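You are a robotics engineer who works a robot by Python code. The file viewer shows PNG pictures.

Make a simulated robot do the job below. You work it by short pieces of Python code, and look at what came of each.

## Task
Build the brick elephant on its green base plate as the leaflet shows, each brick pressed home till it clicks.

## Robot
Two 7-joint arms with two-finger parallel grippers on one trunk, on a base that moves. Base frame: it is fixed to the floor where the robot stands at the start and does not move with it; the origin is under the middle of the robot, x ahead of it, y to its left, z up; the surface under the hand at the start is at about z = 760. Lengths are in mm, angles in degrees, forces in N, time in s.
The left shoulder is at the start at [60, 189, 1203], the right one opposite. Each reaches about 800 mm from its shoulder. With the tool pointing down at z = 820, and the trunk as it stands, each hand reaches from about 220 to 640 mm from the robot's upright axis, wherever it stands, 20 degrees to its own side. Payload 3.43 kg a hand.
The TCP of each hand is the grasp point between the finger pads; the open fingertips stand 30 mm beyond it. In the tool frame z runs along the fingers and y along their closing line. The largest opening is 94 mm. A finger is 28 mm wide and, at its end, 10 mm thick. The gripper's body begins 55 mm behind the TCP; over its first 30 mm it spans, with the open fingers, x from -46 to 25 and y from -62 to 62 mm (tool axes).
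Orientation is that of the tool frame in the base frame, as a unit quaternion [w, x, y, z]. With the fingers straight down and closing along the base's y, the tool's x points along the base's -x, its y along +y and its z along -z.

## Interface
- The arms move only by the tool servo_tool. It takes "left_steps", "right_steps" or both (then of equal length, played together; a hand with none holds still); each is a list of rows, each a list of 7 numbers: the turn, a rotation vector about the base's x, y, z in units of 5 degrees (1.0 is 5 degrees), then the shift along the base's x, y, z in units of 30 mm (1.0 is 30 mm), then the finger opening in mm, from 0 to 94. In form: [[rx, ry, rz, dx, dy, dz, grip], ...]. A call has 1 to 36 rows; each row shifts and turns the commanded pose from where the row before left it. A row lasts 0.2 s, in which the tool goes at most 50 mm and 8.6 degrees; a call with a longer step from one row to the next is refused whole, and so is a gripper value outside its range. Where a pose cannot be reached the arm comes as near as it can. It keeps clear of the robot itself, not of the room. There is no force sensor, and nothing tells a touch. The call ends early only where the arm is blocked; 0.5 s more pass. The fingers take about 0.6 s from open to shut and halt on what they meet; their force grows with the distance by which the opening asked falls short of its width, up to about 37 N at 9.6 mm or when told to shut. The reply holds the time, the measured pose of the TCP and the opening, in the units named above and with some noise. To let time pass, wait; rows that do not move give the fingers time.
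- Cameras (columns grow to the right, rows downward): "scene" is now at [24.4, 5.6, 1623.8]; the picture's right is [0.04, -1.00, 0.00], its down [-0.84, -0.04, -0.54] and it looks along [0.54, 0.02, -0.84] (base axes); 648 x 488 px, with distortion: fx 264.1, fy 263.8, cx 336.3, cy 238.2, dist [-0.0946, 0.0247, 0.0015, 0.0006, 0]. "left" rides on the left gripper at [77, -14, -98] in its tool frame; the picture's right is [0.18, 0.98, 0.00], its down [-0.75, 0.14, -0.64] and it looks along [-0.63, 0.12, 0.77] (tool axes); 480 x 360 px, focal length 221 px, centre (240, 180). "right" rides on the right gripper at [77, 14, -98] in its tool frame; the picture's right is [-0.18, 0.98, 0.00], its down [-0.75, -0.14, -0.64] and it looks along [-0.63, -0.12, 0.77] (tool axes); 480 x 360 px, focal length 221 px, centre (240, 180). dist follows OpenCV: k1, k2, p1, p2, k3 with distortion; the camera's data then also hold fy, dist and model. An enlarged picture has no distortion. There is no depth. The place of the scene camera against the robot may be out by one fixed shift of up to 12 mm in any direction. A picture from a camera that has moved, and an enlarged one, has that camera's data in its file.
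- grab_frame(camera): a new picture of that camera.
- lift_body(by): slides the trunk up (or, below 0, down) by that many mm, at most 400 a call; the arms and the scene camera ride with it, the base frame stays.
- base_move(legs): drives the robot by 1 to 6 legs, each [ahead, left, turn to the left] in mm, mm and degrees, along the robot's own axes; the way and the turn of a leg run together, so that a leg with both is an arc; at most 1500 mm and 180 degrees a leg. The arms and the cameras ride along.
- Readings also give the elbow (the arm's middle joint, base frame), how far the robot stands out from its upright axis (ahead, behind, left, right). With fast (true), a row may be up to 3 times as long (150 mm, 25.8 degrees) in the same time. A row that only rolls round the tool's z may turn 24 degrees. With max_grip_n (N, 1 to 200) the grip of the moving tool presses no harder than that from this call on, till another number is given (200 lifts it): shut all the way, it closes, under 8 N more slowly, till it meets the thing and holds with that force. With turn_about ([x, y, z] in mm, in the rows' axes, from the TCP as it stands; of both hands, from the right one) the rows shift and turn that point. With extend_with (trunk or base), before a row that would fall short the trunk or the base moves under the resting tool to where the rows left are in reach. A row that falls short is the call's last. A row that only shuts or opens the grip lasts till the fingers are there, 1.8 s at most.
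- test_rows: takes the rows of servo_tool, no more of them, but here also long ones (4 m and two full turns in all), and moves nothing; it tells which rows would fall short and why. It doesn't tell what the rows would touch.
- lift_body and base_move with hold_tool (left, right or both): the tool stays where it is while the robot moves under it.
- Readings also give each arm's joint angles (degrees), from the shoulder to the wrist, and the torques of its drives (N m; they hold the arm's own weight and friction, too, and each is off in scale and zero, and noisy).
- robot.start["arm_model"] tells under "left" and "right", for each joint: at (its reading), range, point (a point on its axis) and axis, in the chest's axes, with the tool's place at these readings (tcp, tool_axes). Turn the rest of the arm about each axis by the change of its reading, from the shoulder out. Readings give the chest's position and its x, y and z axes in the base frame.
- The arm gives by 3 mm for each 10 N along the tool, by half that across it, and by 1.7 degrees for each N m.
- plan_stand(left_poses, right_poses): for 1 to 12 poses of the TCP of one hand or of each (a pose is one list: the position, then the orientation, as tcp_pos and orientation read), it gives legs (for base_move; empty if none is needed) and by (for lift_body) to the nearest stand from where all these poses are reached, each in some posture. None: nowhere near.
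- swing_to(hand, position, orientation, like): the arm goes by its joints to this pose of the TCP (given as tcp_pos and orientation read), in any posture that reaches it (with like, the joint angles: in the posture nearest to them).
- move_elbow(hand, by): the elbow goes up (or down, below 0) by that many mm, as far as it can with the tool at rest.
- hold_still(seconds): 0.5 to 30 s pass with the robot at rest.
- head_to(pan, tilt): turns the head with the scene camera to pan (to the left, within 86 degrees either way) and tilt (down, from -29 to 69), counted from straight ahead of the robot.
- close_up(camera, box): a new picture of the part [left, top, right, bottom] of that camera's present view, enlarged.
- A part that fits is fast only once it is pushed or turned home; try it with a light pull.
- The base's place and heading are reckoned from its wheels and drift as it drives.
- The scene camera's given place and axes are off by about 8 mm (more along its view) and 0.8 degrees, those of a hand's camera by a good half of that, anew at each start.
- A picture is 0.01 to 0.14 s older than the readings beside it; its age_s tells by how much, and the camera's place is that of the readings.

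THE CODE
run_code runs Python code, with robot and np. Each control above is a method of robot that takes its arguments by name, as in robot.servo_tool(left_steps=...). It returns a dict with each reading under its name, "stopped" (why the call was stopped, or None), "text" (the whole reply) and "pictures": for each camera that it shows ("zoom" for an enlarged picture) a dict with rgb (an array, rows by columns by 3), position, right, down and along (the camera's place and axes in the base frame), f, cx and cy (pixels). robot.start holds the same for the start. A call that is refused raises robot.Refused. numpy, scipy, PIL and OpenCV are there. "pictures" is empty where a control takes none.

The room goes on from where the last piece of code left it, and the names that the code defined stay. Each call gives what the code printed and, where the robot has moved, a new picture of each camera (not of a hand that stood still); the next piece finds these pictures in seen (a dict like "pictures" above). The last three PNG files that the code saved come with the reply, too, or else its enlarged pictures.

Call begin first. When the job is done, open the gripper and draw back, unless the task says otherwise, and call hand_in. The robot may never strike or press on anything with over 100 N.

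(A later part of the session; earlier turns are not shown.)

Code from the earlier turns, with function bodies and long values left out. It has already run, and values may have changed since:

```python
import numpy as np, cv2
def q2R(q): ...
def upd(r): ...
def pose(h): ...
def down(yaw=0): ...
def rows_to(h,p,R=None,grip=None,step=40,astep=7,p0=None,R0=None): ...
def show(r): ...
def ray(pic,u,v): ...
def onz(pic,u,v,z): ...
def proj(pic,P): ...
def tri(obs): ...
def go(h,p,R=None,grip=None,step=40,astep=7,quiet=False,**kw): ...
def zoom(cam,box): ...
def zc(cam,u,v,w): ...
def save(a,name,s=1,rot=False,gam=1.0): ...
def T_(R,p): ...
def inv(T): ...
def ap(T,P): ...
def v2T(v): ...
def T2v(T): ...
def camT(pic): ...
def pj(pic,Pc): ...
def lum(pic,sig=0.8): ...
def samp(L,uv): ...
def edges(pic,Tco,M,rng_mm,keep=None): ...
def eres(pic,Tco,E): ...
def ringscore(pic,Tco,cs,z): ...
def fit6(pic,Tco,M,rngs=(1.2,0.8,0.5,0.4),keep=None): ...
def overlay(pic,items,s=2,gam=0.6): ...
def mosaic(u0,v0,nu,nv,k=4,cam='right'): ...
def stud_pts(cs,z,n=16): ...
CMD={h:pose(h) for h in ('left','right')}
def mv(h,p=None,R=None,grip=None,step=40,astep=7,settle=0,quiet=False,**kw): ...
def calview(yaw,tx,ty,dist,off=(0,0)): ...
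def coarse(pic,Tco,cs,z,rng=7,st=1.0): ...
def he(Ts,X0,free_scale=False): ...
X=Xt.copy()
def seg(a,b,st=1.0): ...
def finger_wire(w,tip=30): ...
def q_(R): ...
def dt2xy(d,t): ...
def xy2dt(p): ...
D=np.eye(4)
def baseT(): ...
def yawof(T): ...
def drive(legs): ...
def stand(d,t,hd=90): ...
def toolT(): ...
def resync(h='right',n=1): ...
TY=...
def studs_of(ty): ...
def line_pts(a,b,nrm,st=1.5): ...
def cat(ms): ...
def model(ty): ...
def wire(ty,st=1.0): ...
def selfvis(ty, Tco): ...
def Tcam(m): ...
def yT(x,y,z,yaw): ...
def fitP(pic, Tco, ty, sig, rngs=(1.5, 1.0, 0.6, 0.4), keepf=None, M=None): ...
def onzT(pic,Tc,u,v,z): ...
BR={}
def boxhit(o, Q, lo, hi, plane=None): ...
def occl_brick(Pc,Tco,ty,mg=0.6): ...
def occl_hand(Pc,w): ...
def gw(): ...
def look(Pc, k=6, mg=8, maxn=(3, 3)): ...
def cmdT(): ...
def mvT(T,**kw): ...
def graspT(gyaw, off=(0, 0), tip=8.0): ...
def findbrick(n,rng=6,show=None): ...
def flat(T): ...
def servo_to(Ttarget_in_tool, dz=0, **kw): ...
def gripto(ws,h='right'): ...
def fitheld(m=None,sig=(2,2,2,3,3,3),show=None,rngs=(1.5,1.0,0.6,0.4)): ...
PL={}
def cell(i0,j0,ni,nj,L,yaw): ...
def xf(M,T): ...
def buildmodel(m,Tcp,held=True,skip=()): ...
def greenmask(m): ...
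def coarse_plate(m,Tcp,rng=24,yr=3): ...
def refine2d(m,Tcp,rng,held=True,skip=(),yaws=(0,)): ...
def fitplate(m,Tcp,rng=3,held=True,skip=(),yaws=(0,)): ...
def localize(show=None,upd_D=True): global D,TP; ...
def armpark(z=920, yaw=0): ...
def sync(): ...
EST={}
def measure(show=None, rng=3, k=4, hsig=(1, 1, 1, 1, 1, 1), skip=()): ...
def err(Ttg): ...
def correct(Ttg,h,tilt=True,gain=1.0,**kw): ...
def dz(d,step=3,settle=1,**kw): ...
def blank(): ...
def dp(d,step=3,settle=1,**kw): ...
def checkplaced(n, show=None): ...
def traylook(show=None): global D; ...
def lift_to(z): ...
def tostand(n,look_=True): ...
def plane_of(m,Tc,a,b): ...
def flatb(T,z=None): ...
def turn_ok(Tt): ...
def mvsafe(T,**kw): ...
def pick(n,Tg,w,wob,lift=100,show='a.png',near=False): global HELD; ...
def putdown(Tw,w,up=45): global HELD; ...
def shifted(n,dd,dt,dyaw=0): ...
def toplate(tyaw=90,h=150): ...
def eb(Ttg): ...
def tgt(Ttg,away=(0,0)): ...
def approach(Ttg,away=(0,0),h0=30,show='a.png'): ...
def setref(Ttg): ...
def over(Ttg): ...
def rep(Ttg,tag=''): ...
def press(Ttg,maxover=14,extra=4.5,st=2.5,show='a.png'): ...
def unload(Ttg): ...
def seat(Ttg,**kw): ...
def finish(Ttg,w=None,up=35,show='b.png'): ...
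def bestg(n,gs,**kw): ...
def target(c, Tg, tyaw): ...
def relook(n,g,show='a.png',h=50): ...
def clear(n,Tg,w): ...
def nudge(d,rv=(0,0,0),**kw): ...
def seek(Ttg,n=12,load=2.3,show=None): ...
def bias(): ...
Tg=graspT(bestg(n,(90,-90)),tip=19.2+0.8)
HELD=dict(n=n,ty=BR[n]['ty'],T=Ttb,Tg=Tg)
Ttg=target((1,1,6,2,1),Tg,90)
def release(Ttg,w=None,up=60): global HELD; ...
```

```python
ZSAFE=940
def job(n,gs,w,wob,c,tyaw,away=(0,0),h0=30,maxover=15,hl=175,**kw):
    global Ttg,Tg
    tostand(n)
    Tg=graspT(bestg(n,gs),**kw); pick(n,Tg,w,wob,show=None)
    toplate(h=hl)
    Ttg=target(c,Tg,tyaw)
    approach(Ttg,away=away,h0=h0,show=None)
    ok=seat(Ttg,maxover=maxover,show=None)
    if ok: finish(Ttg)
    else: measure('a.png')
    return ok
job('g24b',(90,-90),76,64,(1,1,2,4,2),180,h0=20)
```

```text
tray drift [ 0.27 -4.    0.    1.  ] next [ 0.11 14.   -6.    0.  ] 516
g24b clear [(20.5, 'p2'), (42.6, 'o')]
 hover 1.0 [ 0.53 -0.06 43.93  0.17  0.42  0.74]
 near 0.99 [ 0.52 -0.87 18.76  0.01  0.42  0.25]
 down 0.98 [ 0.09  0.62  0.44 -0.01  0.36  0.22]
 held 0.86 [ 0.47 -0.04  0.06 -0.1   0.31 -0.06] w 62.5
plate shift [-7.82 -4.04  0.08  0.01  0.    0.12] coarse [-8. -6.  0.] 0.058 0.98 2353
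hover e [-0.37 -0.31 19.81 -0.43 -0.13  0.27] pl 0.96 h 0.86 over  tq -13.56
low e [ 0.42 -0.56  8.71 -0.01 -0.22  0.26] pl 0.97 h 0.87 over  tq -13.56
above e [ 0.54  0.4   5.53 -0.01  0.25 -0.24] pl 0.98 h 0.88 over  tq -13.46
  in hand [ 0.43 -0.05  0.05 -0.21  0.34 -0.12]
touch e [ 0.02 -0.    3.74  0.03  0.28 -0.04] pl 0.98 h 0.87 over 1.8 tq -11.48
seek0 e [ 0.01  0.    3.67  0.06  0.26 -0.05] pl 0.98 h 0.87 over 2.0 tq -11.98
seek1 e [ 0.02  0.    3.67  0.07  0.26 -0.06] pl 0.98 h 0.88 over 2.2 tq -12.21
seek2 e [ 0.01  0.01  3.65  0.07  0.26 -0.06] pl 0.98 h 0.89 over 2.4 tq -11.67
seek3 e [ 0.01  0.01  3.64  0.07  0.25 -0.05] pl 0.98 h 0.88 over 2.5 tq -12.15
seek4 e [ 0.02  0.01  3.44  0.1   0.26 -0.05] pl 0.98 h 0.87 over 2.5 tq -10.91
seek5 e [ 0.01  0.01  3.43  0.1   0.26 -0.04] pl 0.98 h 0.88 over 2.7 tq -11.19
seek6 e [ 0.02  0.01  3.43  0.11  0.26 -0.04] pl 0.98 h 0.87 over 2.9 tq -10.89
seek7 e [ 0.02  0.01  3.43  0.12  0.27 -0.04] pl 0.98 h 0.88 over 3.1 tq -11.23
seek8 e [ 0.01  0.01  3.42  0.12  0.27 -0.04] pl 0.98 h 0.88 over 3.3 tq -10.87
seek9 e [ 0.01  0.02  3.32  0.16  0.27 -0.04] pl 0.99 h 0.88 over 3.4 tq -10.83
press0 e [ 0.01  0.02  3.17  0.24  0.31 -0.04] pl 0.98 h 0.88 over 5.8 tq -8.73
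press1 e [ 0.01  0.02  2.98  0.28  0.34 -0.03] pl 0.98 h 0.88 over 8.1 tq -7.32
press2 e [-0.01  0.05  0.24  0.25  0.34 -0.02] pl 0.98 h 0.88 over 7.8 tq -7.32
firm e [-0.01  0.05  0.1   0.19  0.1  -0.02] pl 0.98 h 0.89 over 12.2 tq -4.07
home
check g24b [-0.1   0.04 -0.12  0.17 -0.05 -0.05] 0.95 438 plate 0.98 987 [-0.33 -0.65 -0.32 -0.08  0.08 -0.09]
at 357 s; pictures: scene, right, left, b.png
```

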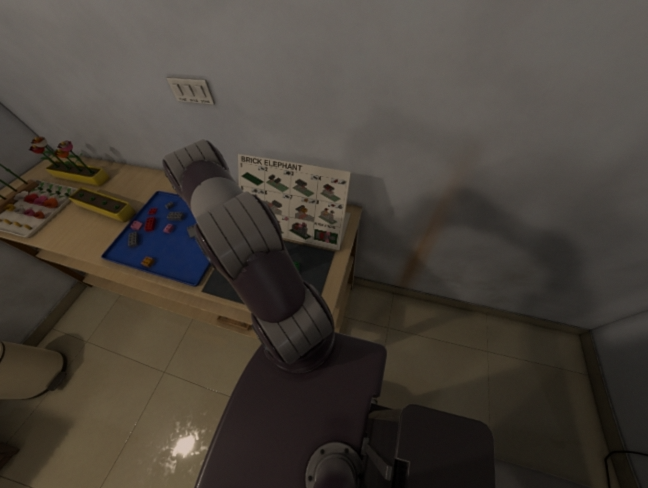

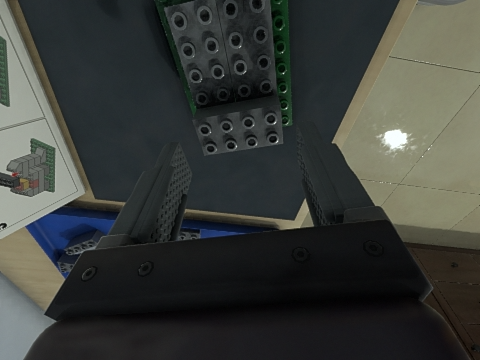

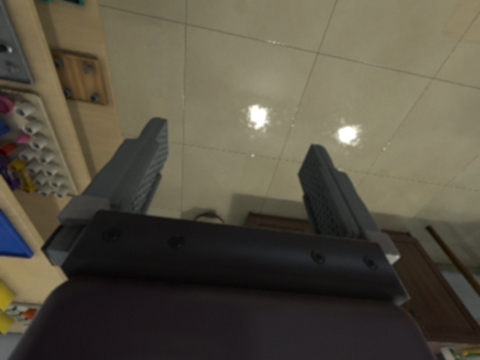

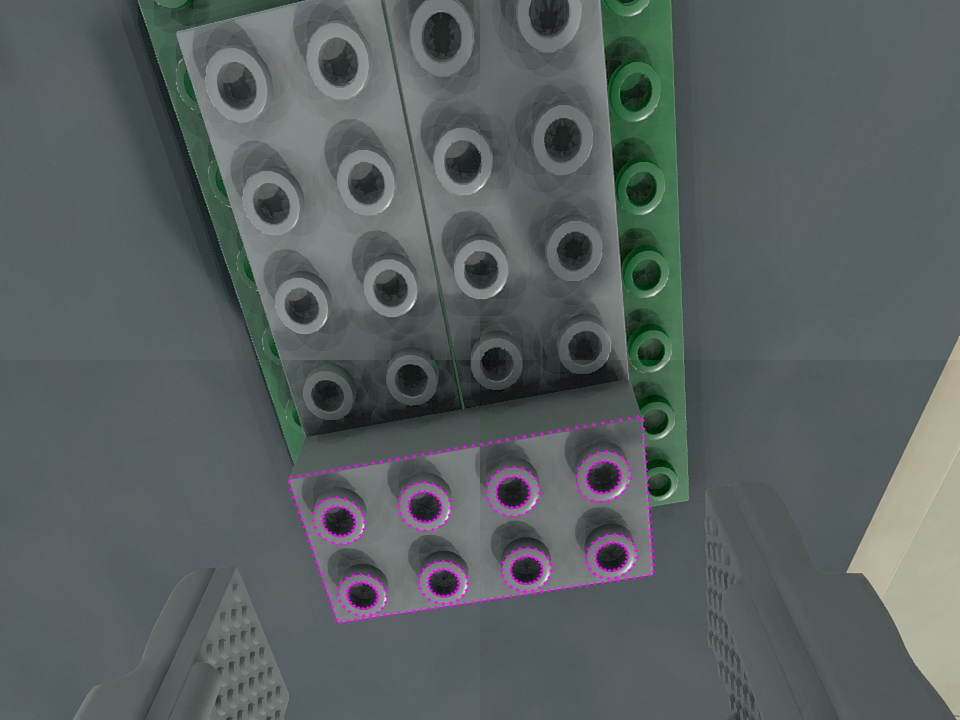

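```python
def seek(Ttg,n=12,load=2.5,show=None):
    e=eb(Ttg); nudge([-e[0]*.7,-e[1]*.7,4.2-e[2]-load],-0.6*e[3:]); measure(); rep(Ttg,'touch')
    for k in range(n):
        e=eb(Ttg); r_=np.hypot(e[0],e[1])
        if (e[2]<3.4 or (e[2]<3.85 and r_<0.2)) and np.abs(e[3:5]).max()<1.2: return True
        if r_>0.2: d=-e[:2]/r_*min(0.8,r_+0.2)
        else: d=0.6*np.array([np.cos(k*2.4),np.sin(k*2.4)])
        nudge([d[0],d[1],-0.3 if over(Ttg)<3.5 else 0],[0,0,-0.7*e[5] if abs(e[5])>0.2 else 0]); measure(show); rep(Ttg,'seek%d'%k)
    return eb(Ttg)[2]<3.4
job('r24',(90,-90),74,64,(3,1,2,4,2),180,away=(1.6,0))
```

```text
tray drift [0.33 2.   8.   1.  ] next [ 0.11  3.   -8.   -1.  ] 348
r24 clear [(15.2, 'rp'), (31.1, 'g24c')]
 hover 0.9 [-0.31 -0.03 46.66  0.06  0.29  1.29]
 near 0.96 [ 0.18  0.09 19.3   0.24  0.19  0.3 ]
 down 0.94 [ 0.2   0.93 -0.74  0.23  0.15 -0.23]
 held 0.84 [ 0.16  0.2  -0.29  0.39  0.07 -0.03] w 62.6
plate shift [-10.47  -7.77   1.28  -0.    -0.04  -0.01] coarse [ -7.82 -10.14   1.  ] 0.053 0.97 2485
hover e [ 0.77 -1.5  28.47  0.18  0.12  0.98] pl 0.94 h 0.83 over  tq -12.93
hover2 e [ 0.98  0.63 25.9   0.09  0.07 -0.01] pl 0.93 h 0.84 over  tq -13.04
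low e [ 1.93  0.59  8.19 -0.1   0.06  0.  ] pl 0.94 h 0.82 over  tq -13.41
above e [ 0.76 -0.12  5.08 -0.13  0.01  0.01] pl 0.95 h 0.83 over  tq -13.89
  in hand [ 0.12  0.17 -0.25  0.31 -0.05 -0.06]
touch e [-0.08  0.02  3.5  -0.05 -0.06  0.02] pl 0.95 h 0.84 over 1.8 tq -12.24
press0 e [-0.06  0.02  3.24  0.04  0.03  0.04] pl 0.94 h 0.86 over 4.0 tq -10.93
press1 e [-0.07  0.03  2.95  0.09  0.06  0.05] pl 0.94 h 0.85 over 6.3 tq -9.45
press2 e [-0.07  0.04  2.77  0.17  0.08  0.03] pl 0.95 h 0.85 over 8.6 tq -7.52
press3 e [-0.04  0.04 -0.05  0.14  0.01  0.05] pl 0.94 h 0.87 over 8.3 tq -7.72
firm e [-0.03  0.04 -0.05  0.15  0.02  0.04] pl 0.94 h 0.87 over 12.8 tq -4.66
home
check r24 [-0.02  0.05 -0.04  0.19 -0.09 -0.02] 0.88 404 plate 0.95 1360 [ 0.72 -0.51  0.32 -0.02 -0.18  0.01]
at 401 s; pictures: scene, right, left, b.png
```

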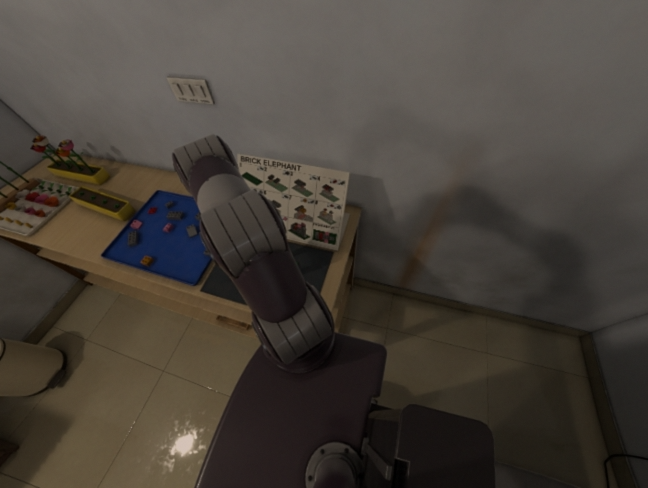

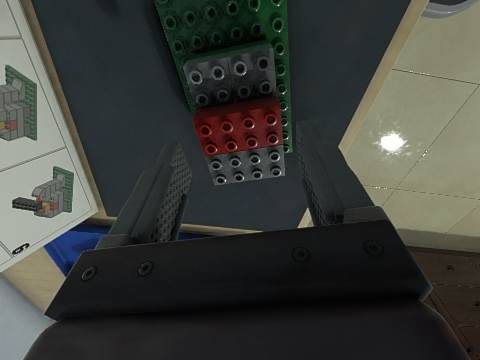

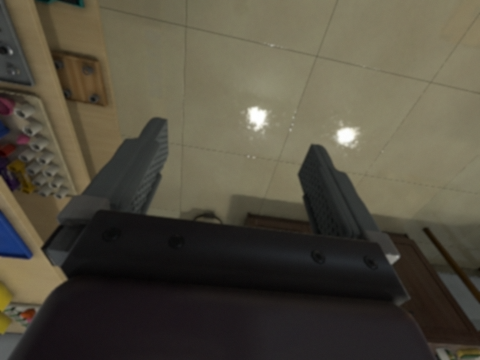

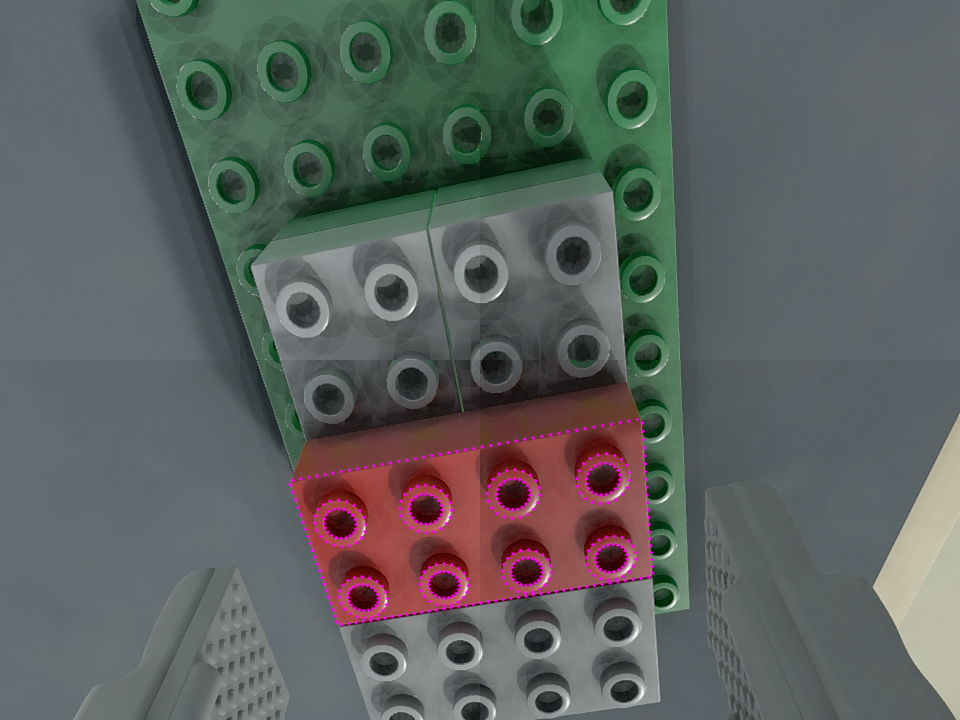

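```python
job('g24a',(90,-90),76,64,(5,1,2,4,2),180,away=(1.6,0))
```

```text
tray drift [ 0.37 -1.    1.    0.  ] next [ 0.12 15.    2.    1.  ] 285
g24a clear [(31.9, 's22'), (36.5, 'p2')]
 hover 0.98 [-0.14 -0.4  46.12 -0.03 -0.14  0.54]
 near 0.98 [-0.25 -0.39 19.32 -0.06 -0.2   0.06]
 down 0.98 [-0.12  0.49 -0.98 -0.12 -0.27  0.01]
 held 0.89 [-0.47 -0.   -1.14 -0.05 -0.26  0.04] w 62.6
plate shift [ 1.89 -0.63  0.78  0.07 -0.08  0.91] coarse [ 4.03 -1.93  1.  ] 0.058 0.97 2176
hover e [ 1.79  0.18 29.35  0.18  0.19  0.87] pl 0.94 h 0.84 over  tq -12.78
hover2 e [ 1.33  0.41 25.73 -0.31  0.09  0.08] pl 0.92 h 0.84 over  tq -13.25
low e [ 1.04 -0.39  8.33  0.08  0.17  0.09] pl 0.93 h 0.84 over  tq -12.35
above e [0.6  0.36 5.42 0.07 0.27 0.1 ] pl 0.97 h 0.84 over  tq -13.29
  in hand [-0.6  -0.01 -1.08 -0.14 -0.41 -0.04]
touch e [ 0.12  0.01  3.37  0.2  -0.23  0.09] pl 0.96 h 0.85 over 1.7 tq -10.9
press0 e [ 0.11  0.01  3.27  0.27 -0.15  0.1 ] pl 0.96 h 0.85 over 4.1 tq -9.89
press1 e [ 0.14  0.02  3.14  0.31 -0.11  0.09] pl 0.96 h 0.85 over 6.4 tq -8.57
press2 e [ 0.12  0.03  2.78  0.33 -0.17  0.09] pl 0.96 h 0.85 over 8.6 tq -7.19
press3 e [ 0.05  0.02  0.22  0.29 -0.4   0.08] pl 0.96 h 0.85 over 8.5 tq -6.68
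firm e [-0.01  0.02  0.04  0.13 -0.11  0.1 ] pl 0.97 h 0.85 over 12.8 tq -2.99
home
check g24a [-0.18  0.01 -0.23  0.02 -0.25  0.08] 0.89 404 plate 0.96 1325 [ 0.53 -1.33  2.07  0.1  -0.13  0.01]
at 443 s; pictures: scene, right, left, b.png
```

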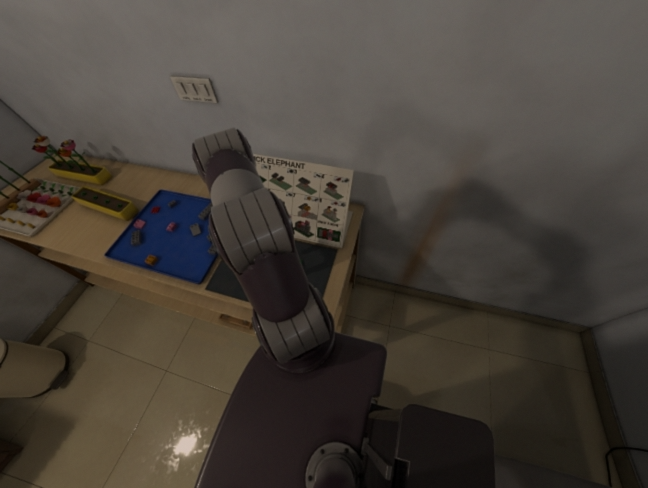

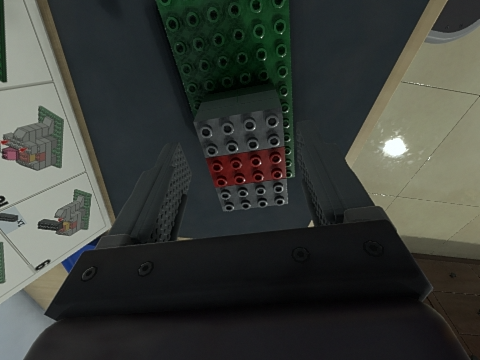

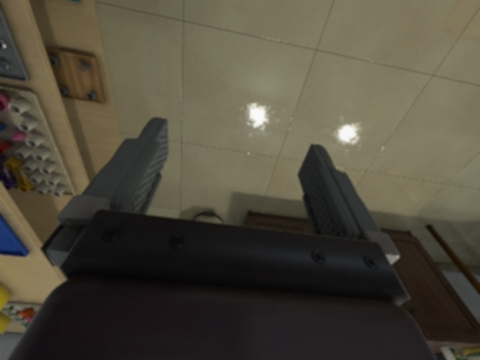

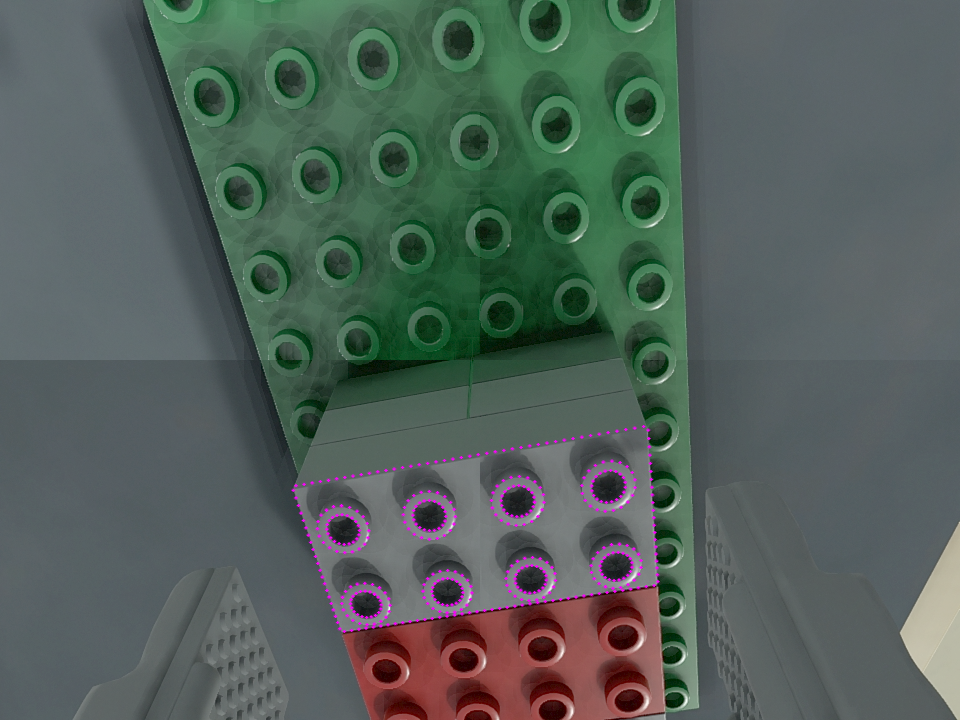

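```python
n='s32'; tostand(n)
Tg=graspT(180,off=(-3,0)); print(turn_ok(D@BR[n]['T']@Tg))
T=D@BR[n]['T']@Tg; T[2,3]+=25
Th=T.copy(); Th[2,3]+=60; mvsafe(flat(Th),grip=44,quiet=True); mvT(flat(T),settle=2,quiet=True)
Ttb,q,m=findbrick(n,5); BR[n]['T']=flatb(inv(D)@toolT()@Ttb)
Ttb,q,m=findbrick(n,2,'a.png'); print(q,T2v(Ttb@Tg),T2v(inv(D)@toolT()@Ttb))
save(m['rgb'],'b.png',1.5,gam=0.7)
```

```text
tray drift [0.37 0.   2.   0.  ] next [  0.2 -14.    7.    1. ] 284
-17.19427128593742
{'med': 0.044, 'inl': 0.84, 'n': 182, 'v': array([-0.28, -0.02, -0.34,  0.01, -0.22,  0.44])} [-0.75 -0.46 24.85  0.02 -0.15  1.66] [ 632.67  235.5   763.66   -0.27   -0.1  -145.58]
at 455 s; pictures: scene, right, left, a.png, b.png
```

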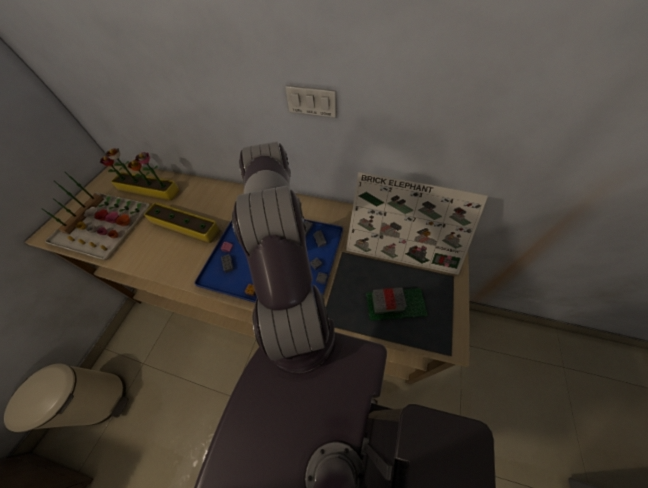

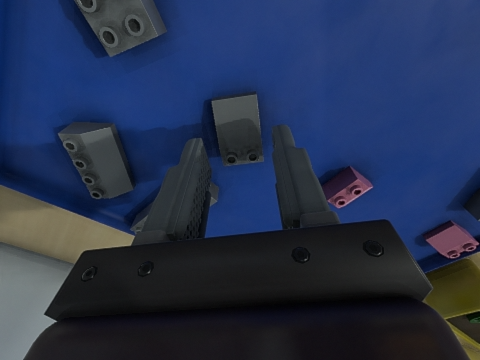

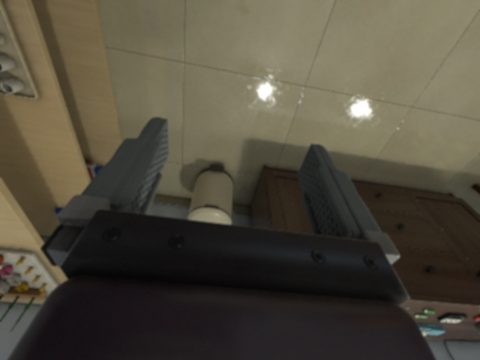

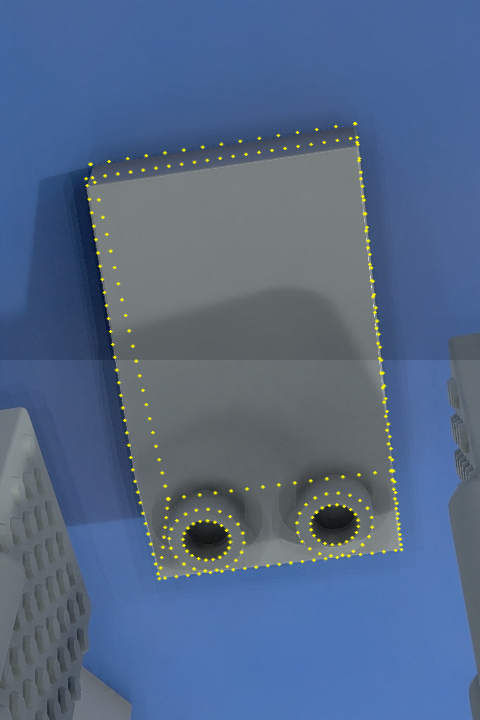

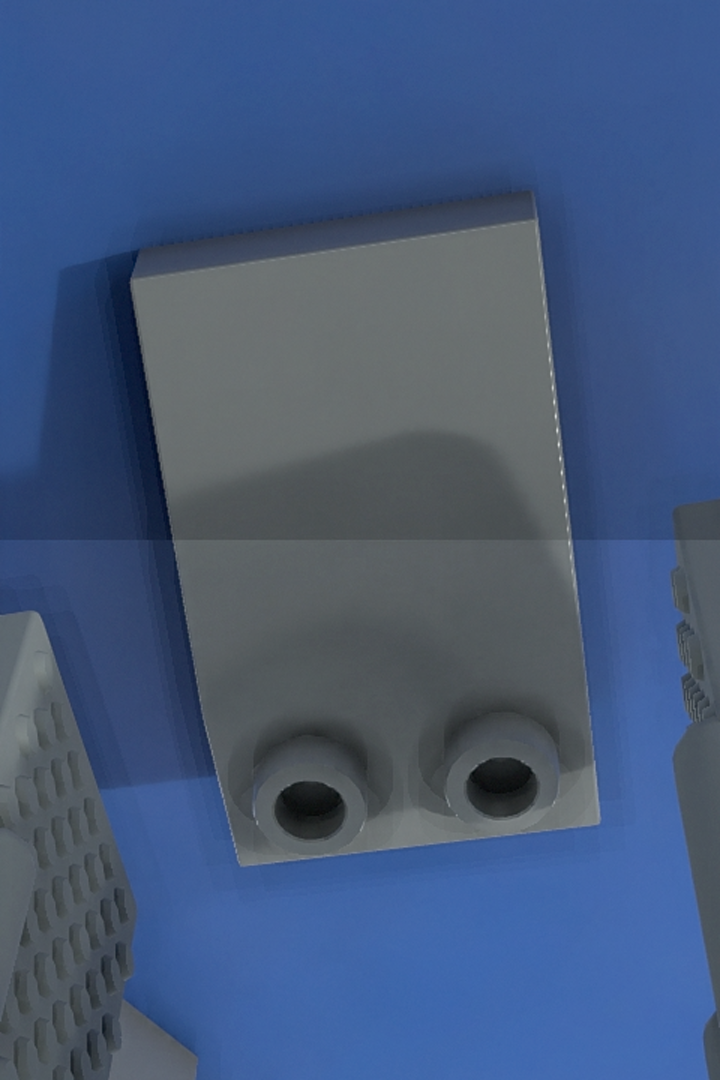

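```python
for L_ in (5.6,6.0,6.4,6.8,7.2):
    LIP=L_; MOD={t:model(t) for t in TY}
    Tco,q=fitP(m,inv(X)@Ttb,'s32',[3,3,2,.3,.3,8]); print(L_,q['med'],q['inl'],T2v(X@Tco@Tg))
LIP=6.4; MOD={t:model(t) for t in TY}
pick(n,Tg,42,32,show=None)
toplate(h=175)
Ttg=target((8,2,3,2,0),Tg,180); print(yawof(Ttg))
approach(Ttg,h0=25)
```

```text
5.6 0.081 0.85 [-1.89 -0.53 26.39  0.13 -0.07  1.97]
6.0 0.079 0.92 [-1.6  -0.5  25.91  0.17  0.01  1.9 ]
6.4 0.049 0.93 [-1.4  -0.49 25.65  0.14 -0.    1.85]
6.8 0.02 0.93 [-1.19 -0.49 25.46  0.07 -0.11  1.83]
7.2 0.028 0.93 [-0.97 -0.48 25.25 -0.   -0.22  1.82]
s32 clear [(21.4, 'g26a'), (57.4, 'g22a')]
 hover 0.97 [ 1.54 -0.67 45.36  0.05 -0.34  1.18]
 near 0.94 [-1.12 -0.08 19.57  0.11 -0.41 -0.09]
 down 0.95 [-0.26  0.11 -0.8   0.18 -0.35 -0.03]
 held 0.88 [-0.35 -0.17 -0.63 -0.27 -0.23 -0.03] w 30.5
plate shift [-4.06  3.69  0.28 -0.    0.09  0.43] coarse [-2.  4.  0.] 0.053 0.98 2006
0.0
hover e [ 0.08 -0.95 25.47 -0.14 -0.63  1.15] pl 0.97 h 0.98 over  tq -12.6
low e [-0.03  1.3   8.    0.37  0.08  0.11] pl 0.95 h 0.98 over  tq -13.09
above e [-0.03 -0.22  6.03  0.39  0.01 -0.47] pl 0.96 h 0.96 over  tq -13.04
  in hand [-0.6   0.07 -0.63  0.58  0.18  0.2 ]
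at 474 s; pictures: scene, right, left, a.png
```

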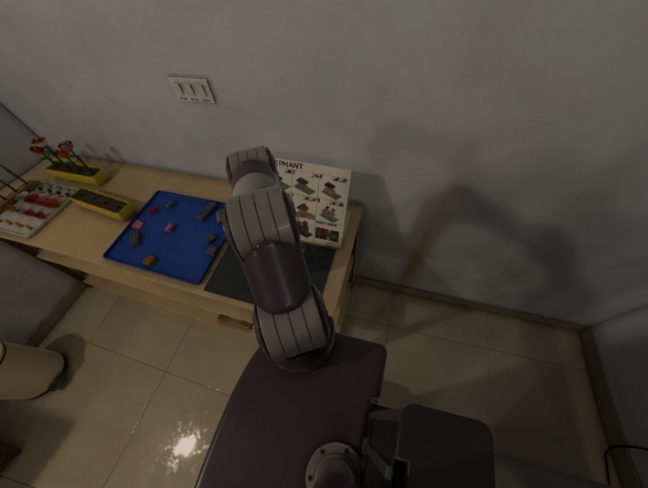

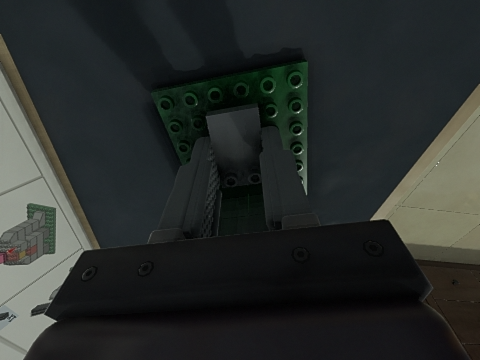

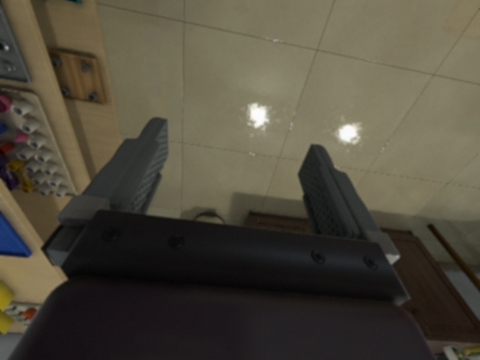

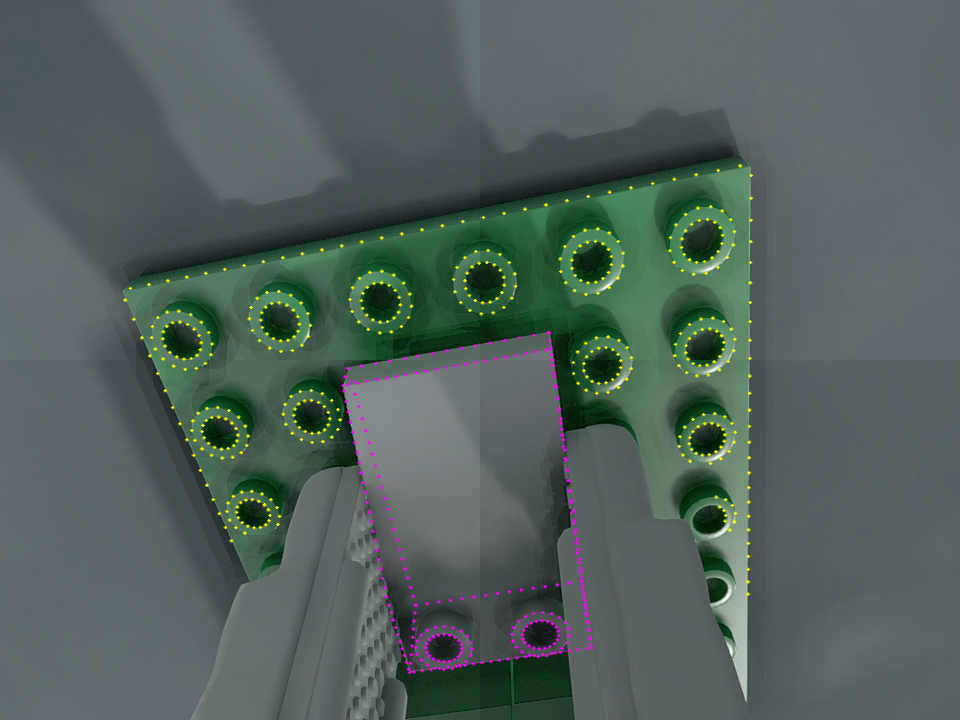

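```python
LIP=6.9; MOD={t:model(t) for t in TY}
def bias():
    k=1.0 if HELD['ty'] in ('b22','p22') else 0.3
    R=EST['Tpt'][:3,:3]; b=R@np.array([-0.45,0.03,0]); return k*np.array([b[0],b[1],-0.35])
measure(); measure(); rep(Ttg)
if seat(Ttg,show=None): finish(Ttg,up=70)
```

```text
e [-0.01 -0.39  6.19  0.25  0.08 -0.52] pl 0.96 h 0.97 over  tq -13.04
touch e [-0.23  0.19  2.99 -0.35 -0.15 -0.05] pl 0.96 h 0.98 over 1.3 tq -11.81
press0 e [-0.2   0.19  2.69 -0.19 -0.04 -0.04] pl 0.95 h 0.97 over 3.5 tq -9.97
press1 e [-0.21  0.19  2.14 -0.18  0.   -0.03] pl 0.95 h 0.97 over 5.4 tq -8.72
press2 e [-0.22  0.19 -0.12 -0.11 -0.08 -0.04] pl 0.96 h 0.96 over 5.7 tq -7.69
firm e [-0.17  0.18 -0.29  0.14 -0.33 -0.02] pl 0.96 h 0.95 over 10.0 tq -5.29
home
check s32 [-0.36  0.22 -0.66  0.24  0.1  -0.06] 1.0 186 plate 0.93 796 [ 0.44 -2.42 -1.5   0.05 -0.14  0.28]
at 482 s; pictures: scene, right, b.png
```

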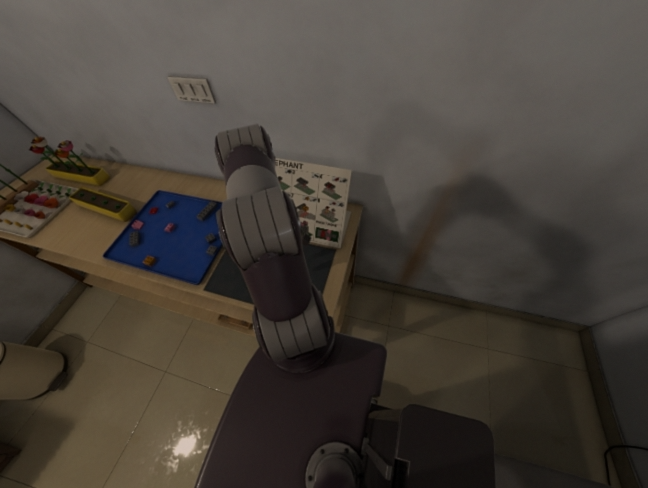

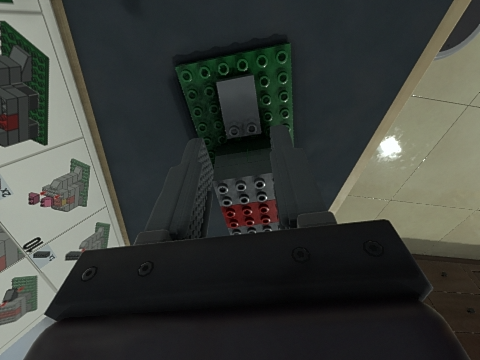

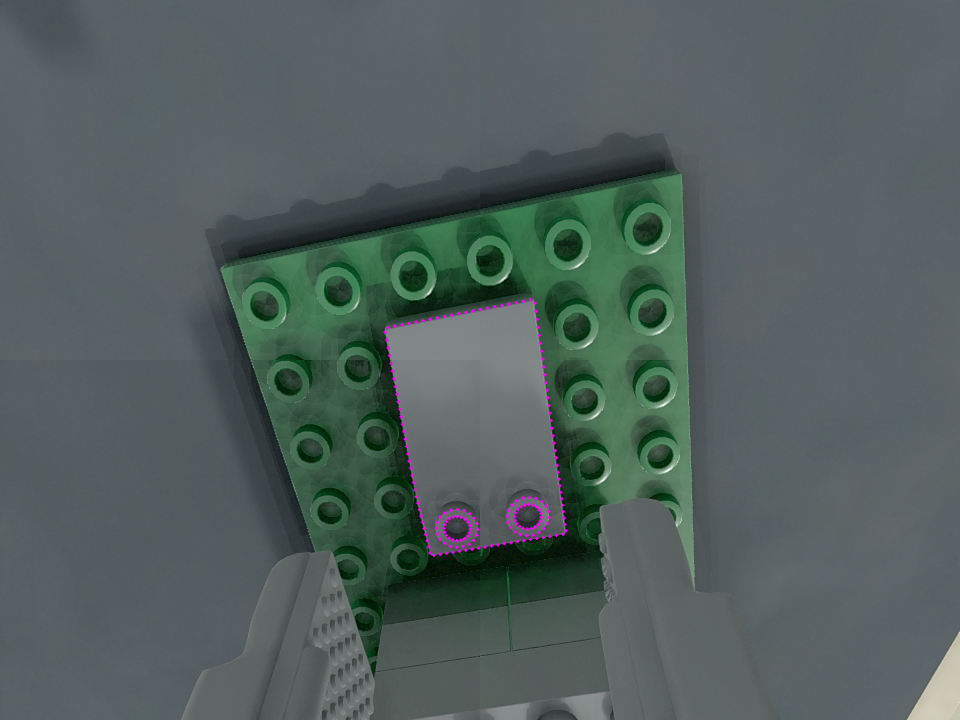

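```python
def offg(g,a): return (a*np.cos(np.radians(g)),a*np.sin(np.radians(g)))
n='g22a'; tostand(n)
g=bestg(n,(90,-90)); Tg=graspT(g,off=offg(g,6)); pick(n,Tg,42,32,show=None)
toplate(h=175)
Ttg=target((8,2,2,2,1),Tg,180)
print('TCP in plate frame',(Ttg@Tg)[:3,3])
approach(Ttg,h0=25)
```

```text
tray drift [ 0.33 -3.    0.    0.  ] next [  0.16 -17.     5.     1.  ] 213
g22a clear [(27.3, 'g22b'), (29.4, 'rim')]
 hover 0.94 [-2.37 -0.4  45.16 -0.02 -0.52  1.16]
 near 0.95 [-0.04 -0.33 19.58  0.07 -0.67  0.19]
 down 0.95 [ 0.68  0.79 -0.45  0.   -0.67  0.19]
 held 0.9 [ 0.71 -0.11 -0.24 -0.08 -0.37  0.1 ] w 30.3
plate shift [-2.39  0.93  0.63 -0.01  0.01  0.56] coarse [-2.  0.  0.] 0.062 0.96 2014
TCP in plate frame [42.   0.  57.2]
hover e [-0.21 -1.54 25.45 -0.35  0.39  1.66] pl 0.91 h 0.8 over  tq -12.53
low e [ 0.46  0.89  7.88 -0.27  0.1   0.31] pl 0.94 h 0.79 over  tq -13.52
above e [-0.2  -0.54  5.95  0.05  0.08 -0.16] pl 0.93 h 0.79 over  tq -12.41
  in hand [ 0.83 -0.2  -0.39 -0.71 -0.82 -0.3 ]
at 511 s; pictures: scene, right, left, a.png
```

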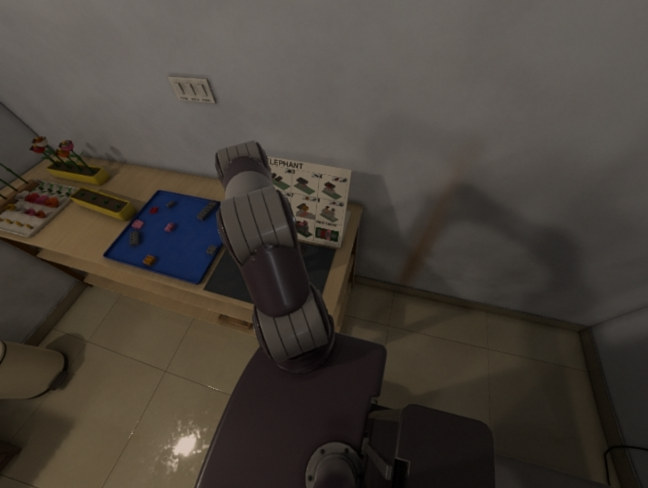

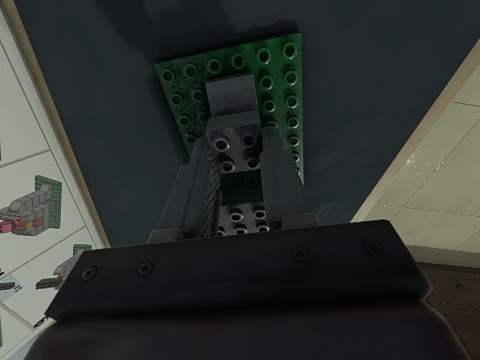

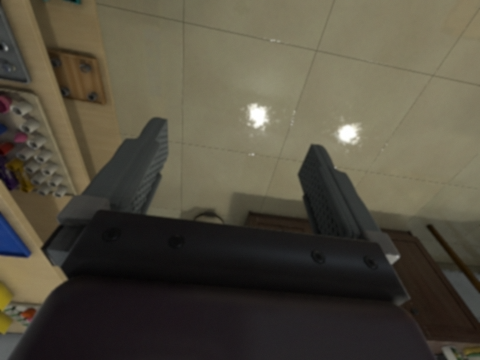

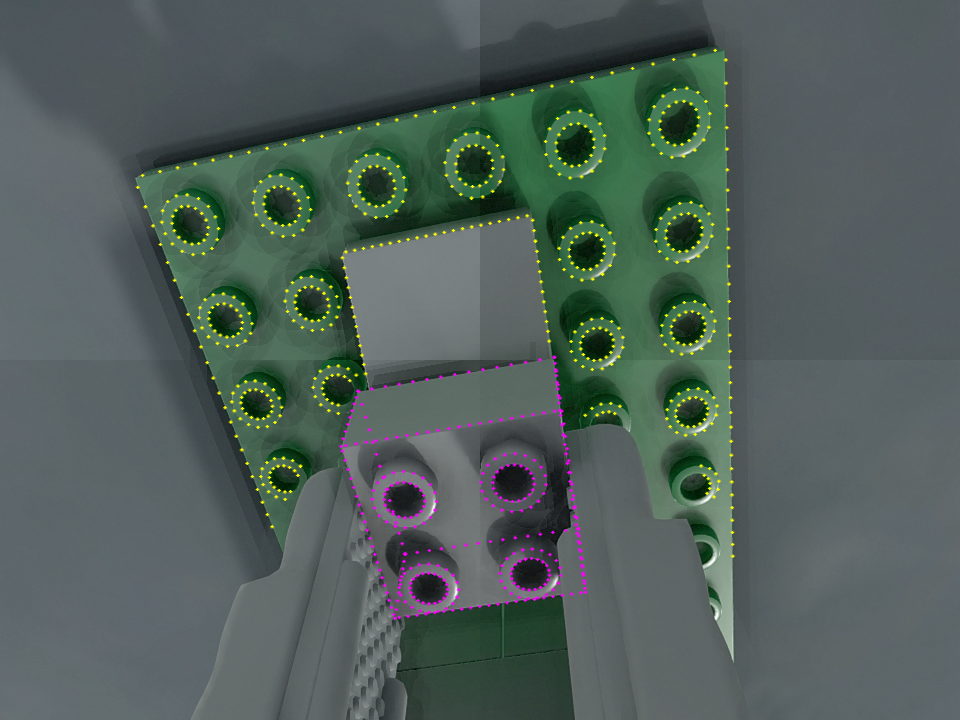

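```python
if seat(Ttg,maxover=8,extra=3,st=2,show='a.png'): finish(Ttg,up=55)
```

```text
touch e [-0.09 -0.02  2.9   0.11  0.03 -0.24] pl 0.95 h 0.81 over 1.2 tq -11.8
press0 e [-0.08 -0.02  1.68  0.21  0.25 -0.2 ] pl 0.95 h 0.81 over 2.0 tq -11.19
press1 e [-0.12 -0.05 -0.01  0.1  -0.32 -0.14] pl 0.93 h 0.81 over 2.3 tq -10.55
firm e [-0.14 -0.05 -0.07  0.11 -0.14 -0.1 ] pl 0.93 h 0.81 over 5.2 tq -9.25
home
check g22a [ 0.16 -0.09 -0.    0.07 -0.4  -0.24] 0.93 244 plate 0.93 957 [-0.44 -0.13 -0.62  0.05 -0.51  0.13]
at 518 s; pictures: scene, right, a.png, b.png
```

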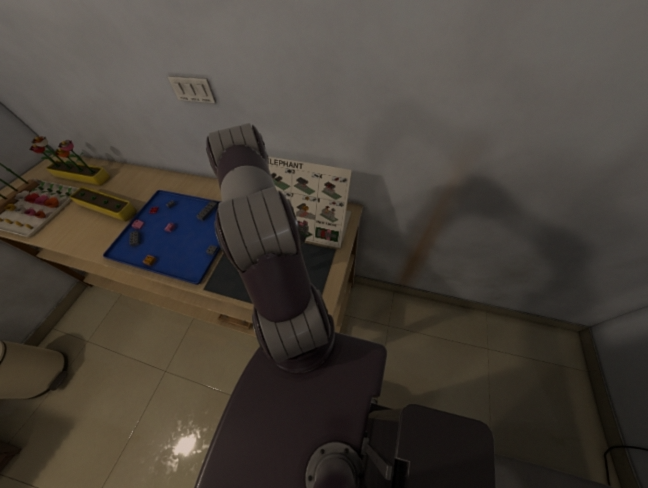

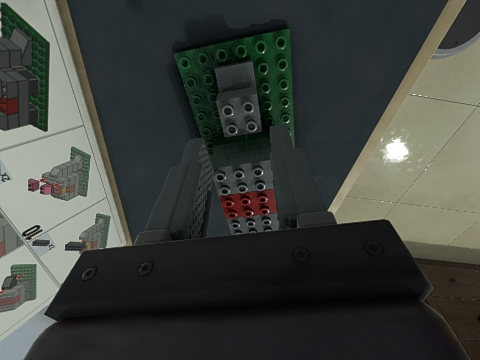

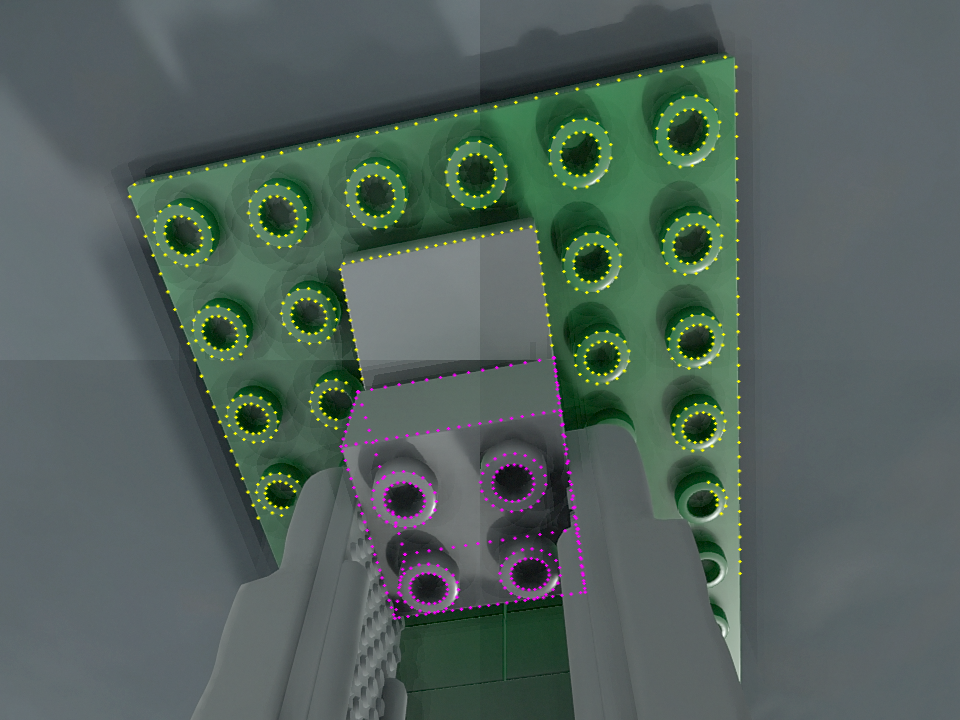

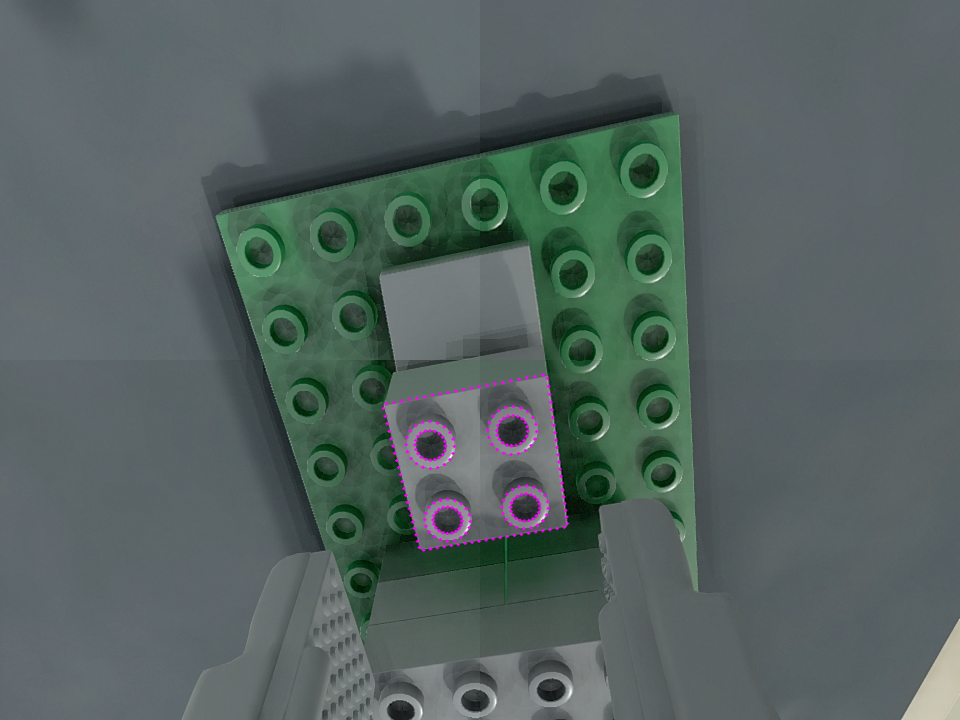

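```python
n='g22b'; tostand(n)
relook(n,0,show='c.png')
Tg=graspT(0,off=offg(0,4)); print(clear(n,Tg,42))
```

```text
tray drift [ 0.32  3.   -1.    0.  ] next [ 0.2 18.  -6.  -1. ] 183
g22b 0.99 [170.83 225.37] 78.14309171685933 was [172.78 224.77]
[(8.1, 'rim'), (98.7, 's24')]
at 530 s; pictures: scene, right, left, c.png
```

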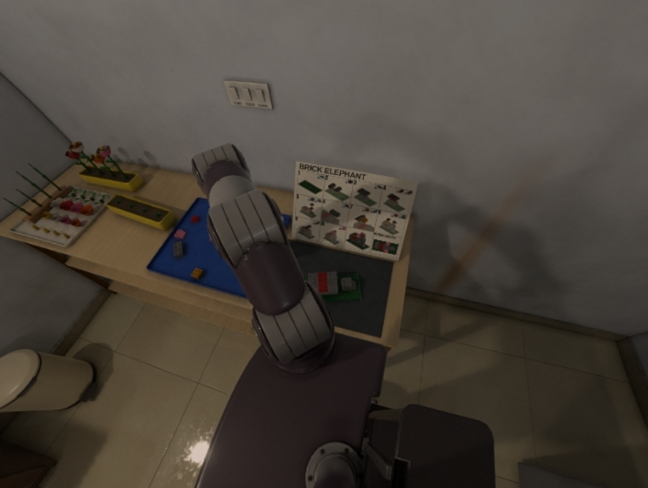

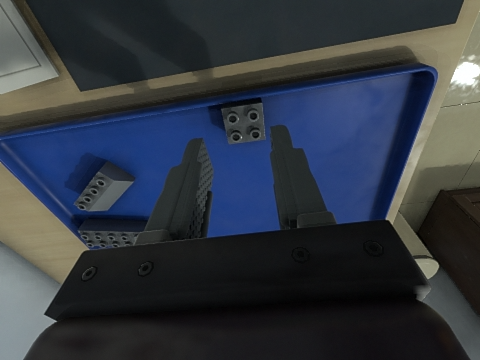

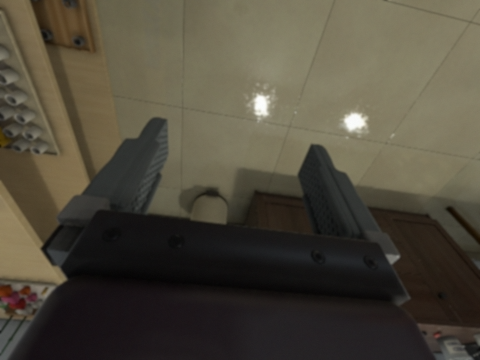

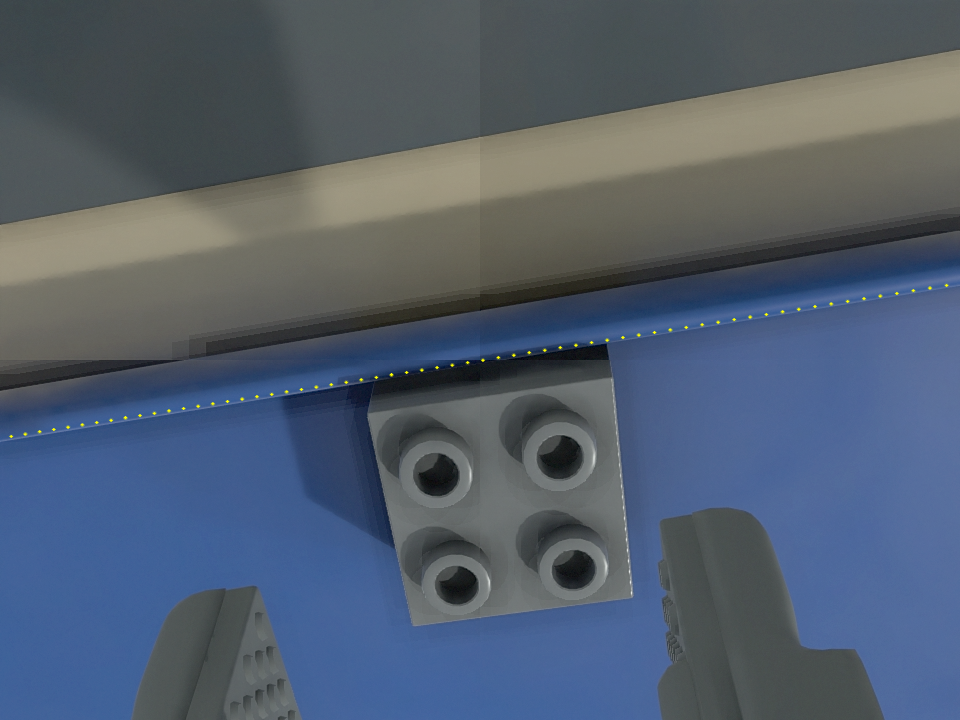

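```python
pick(n,Tg,42,32,show=None)
toplate(h=175)
Ttg=target((8,2,2,2,2),Tg,180)
print('TCP in plate frame',(Ttg@Tg)[:3,3])
approach(Ttg,h0=25,show=None)
if seat(Ttg,maxover=8,extra=2.5,st=2,show=None): finish(Ttg,up=45)
else: measure('a.png')
```

```text
g22b clear [(8.1, 'rim'), (98.7, 's24')]
 hover 0.98 [-0.55  0.8  44.82 -0.12 -0.78  2.07]
 near 0.91 [-0.19  0.38 19.18  0.02 -1.05  0.02]
 down 0.93 [ 0.67  0.31 -0.91 -0.08 -0.96  0.03]
 held 0.74 [ 0.38 -0.01 -0.74  0.08 -1.06 -0.3 ] w 30.2
plate shift [-5.31  1.63  0.86  0.11 -0.    0.47] coarse [-6.  0.  0.] 0.059 0.96 2087
TCP in plate frame [44.   0.  76.4]
hover e [ 0.26 -0.06 24.77  0.07  0.99  2.03] pl 0.91 h 0.84 over  tq -12.39
low e [ 0.45  0.89  8.21 -0.02  0.43  0.31] pl 0.92 h 0.83 over  tq -12.81
above e [-0.16 -0.61  5.29 -0.16 -0.06 -0.13] pl 0.91 h 0.82 over  tq -12.23
  in hand [ 0.38 -0.14 -0.68 -0.55 -1.45 -0.47]
touch e [ 0.05 -0.26  2.89 -0.09 -0.35 -0.14] pl 0.91 h 0.81 over 1.2 tq -11.54
press0 e [-0.03 -0.25  2.57 -0.07 -0.38 -0.19] pl 0.91 h 0.81 over 2.9 tq -10.79
press1 e [ 0.02 -0.25  1.96 -0.01 -0.46 -0.2 ] pl 0.91 h 0.82 over 4.3 tq -10.21
press2 e [-0.13 -0.22  0.04 -0.14 -0.87 -0.13] pl 0.89 h 0.81 over 4.3 tq -9.59
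firm e [-0.18 -0.23 -0.04 -0.12 -0.8  -0.16] pl 0.88 h 0.82 over 6.8 tq -8.24
home
check g22b [ 0.1  -0.02 -0.08  0.06 -0.86 -0.17] 0.91 244 plate 0.94 990 [ 1.24 -0.62  0.4  -0.07 -0.54  0.12]
at 557 s; pictures: scene, right, left, b.png
```

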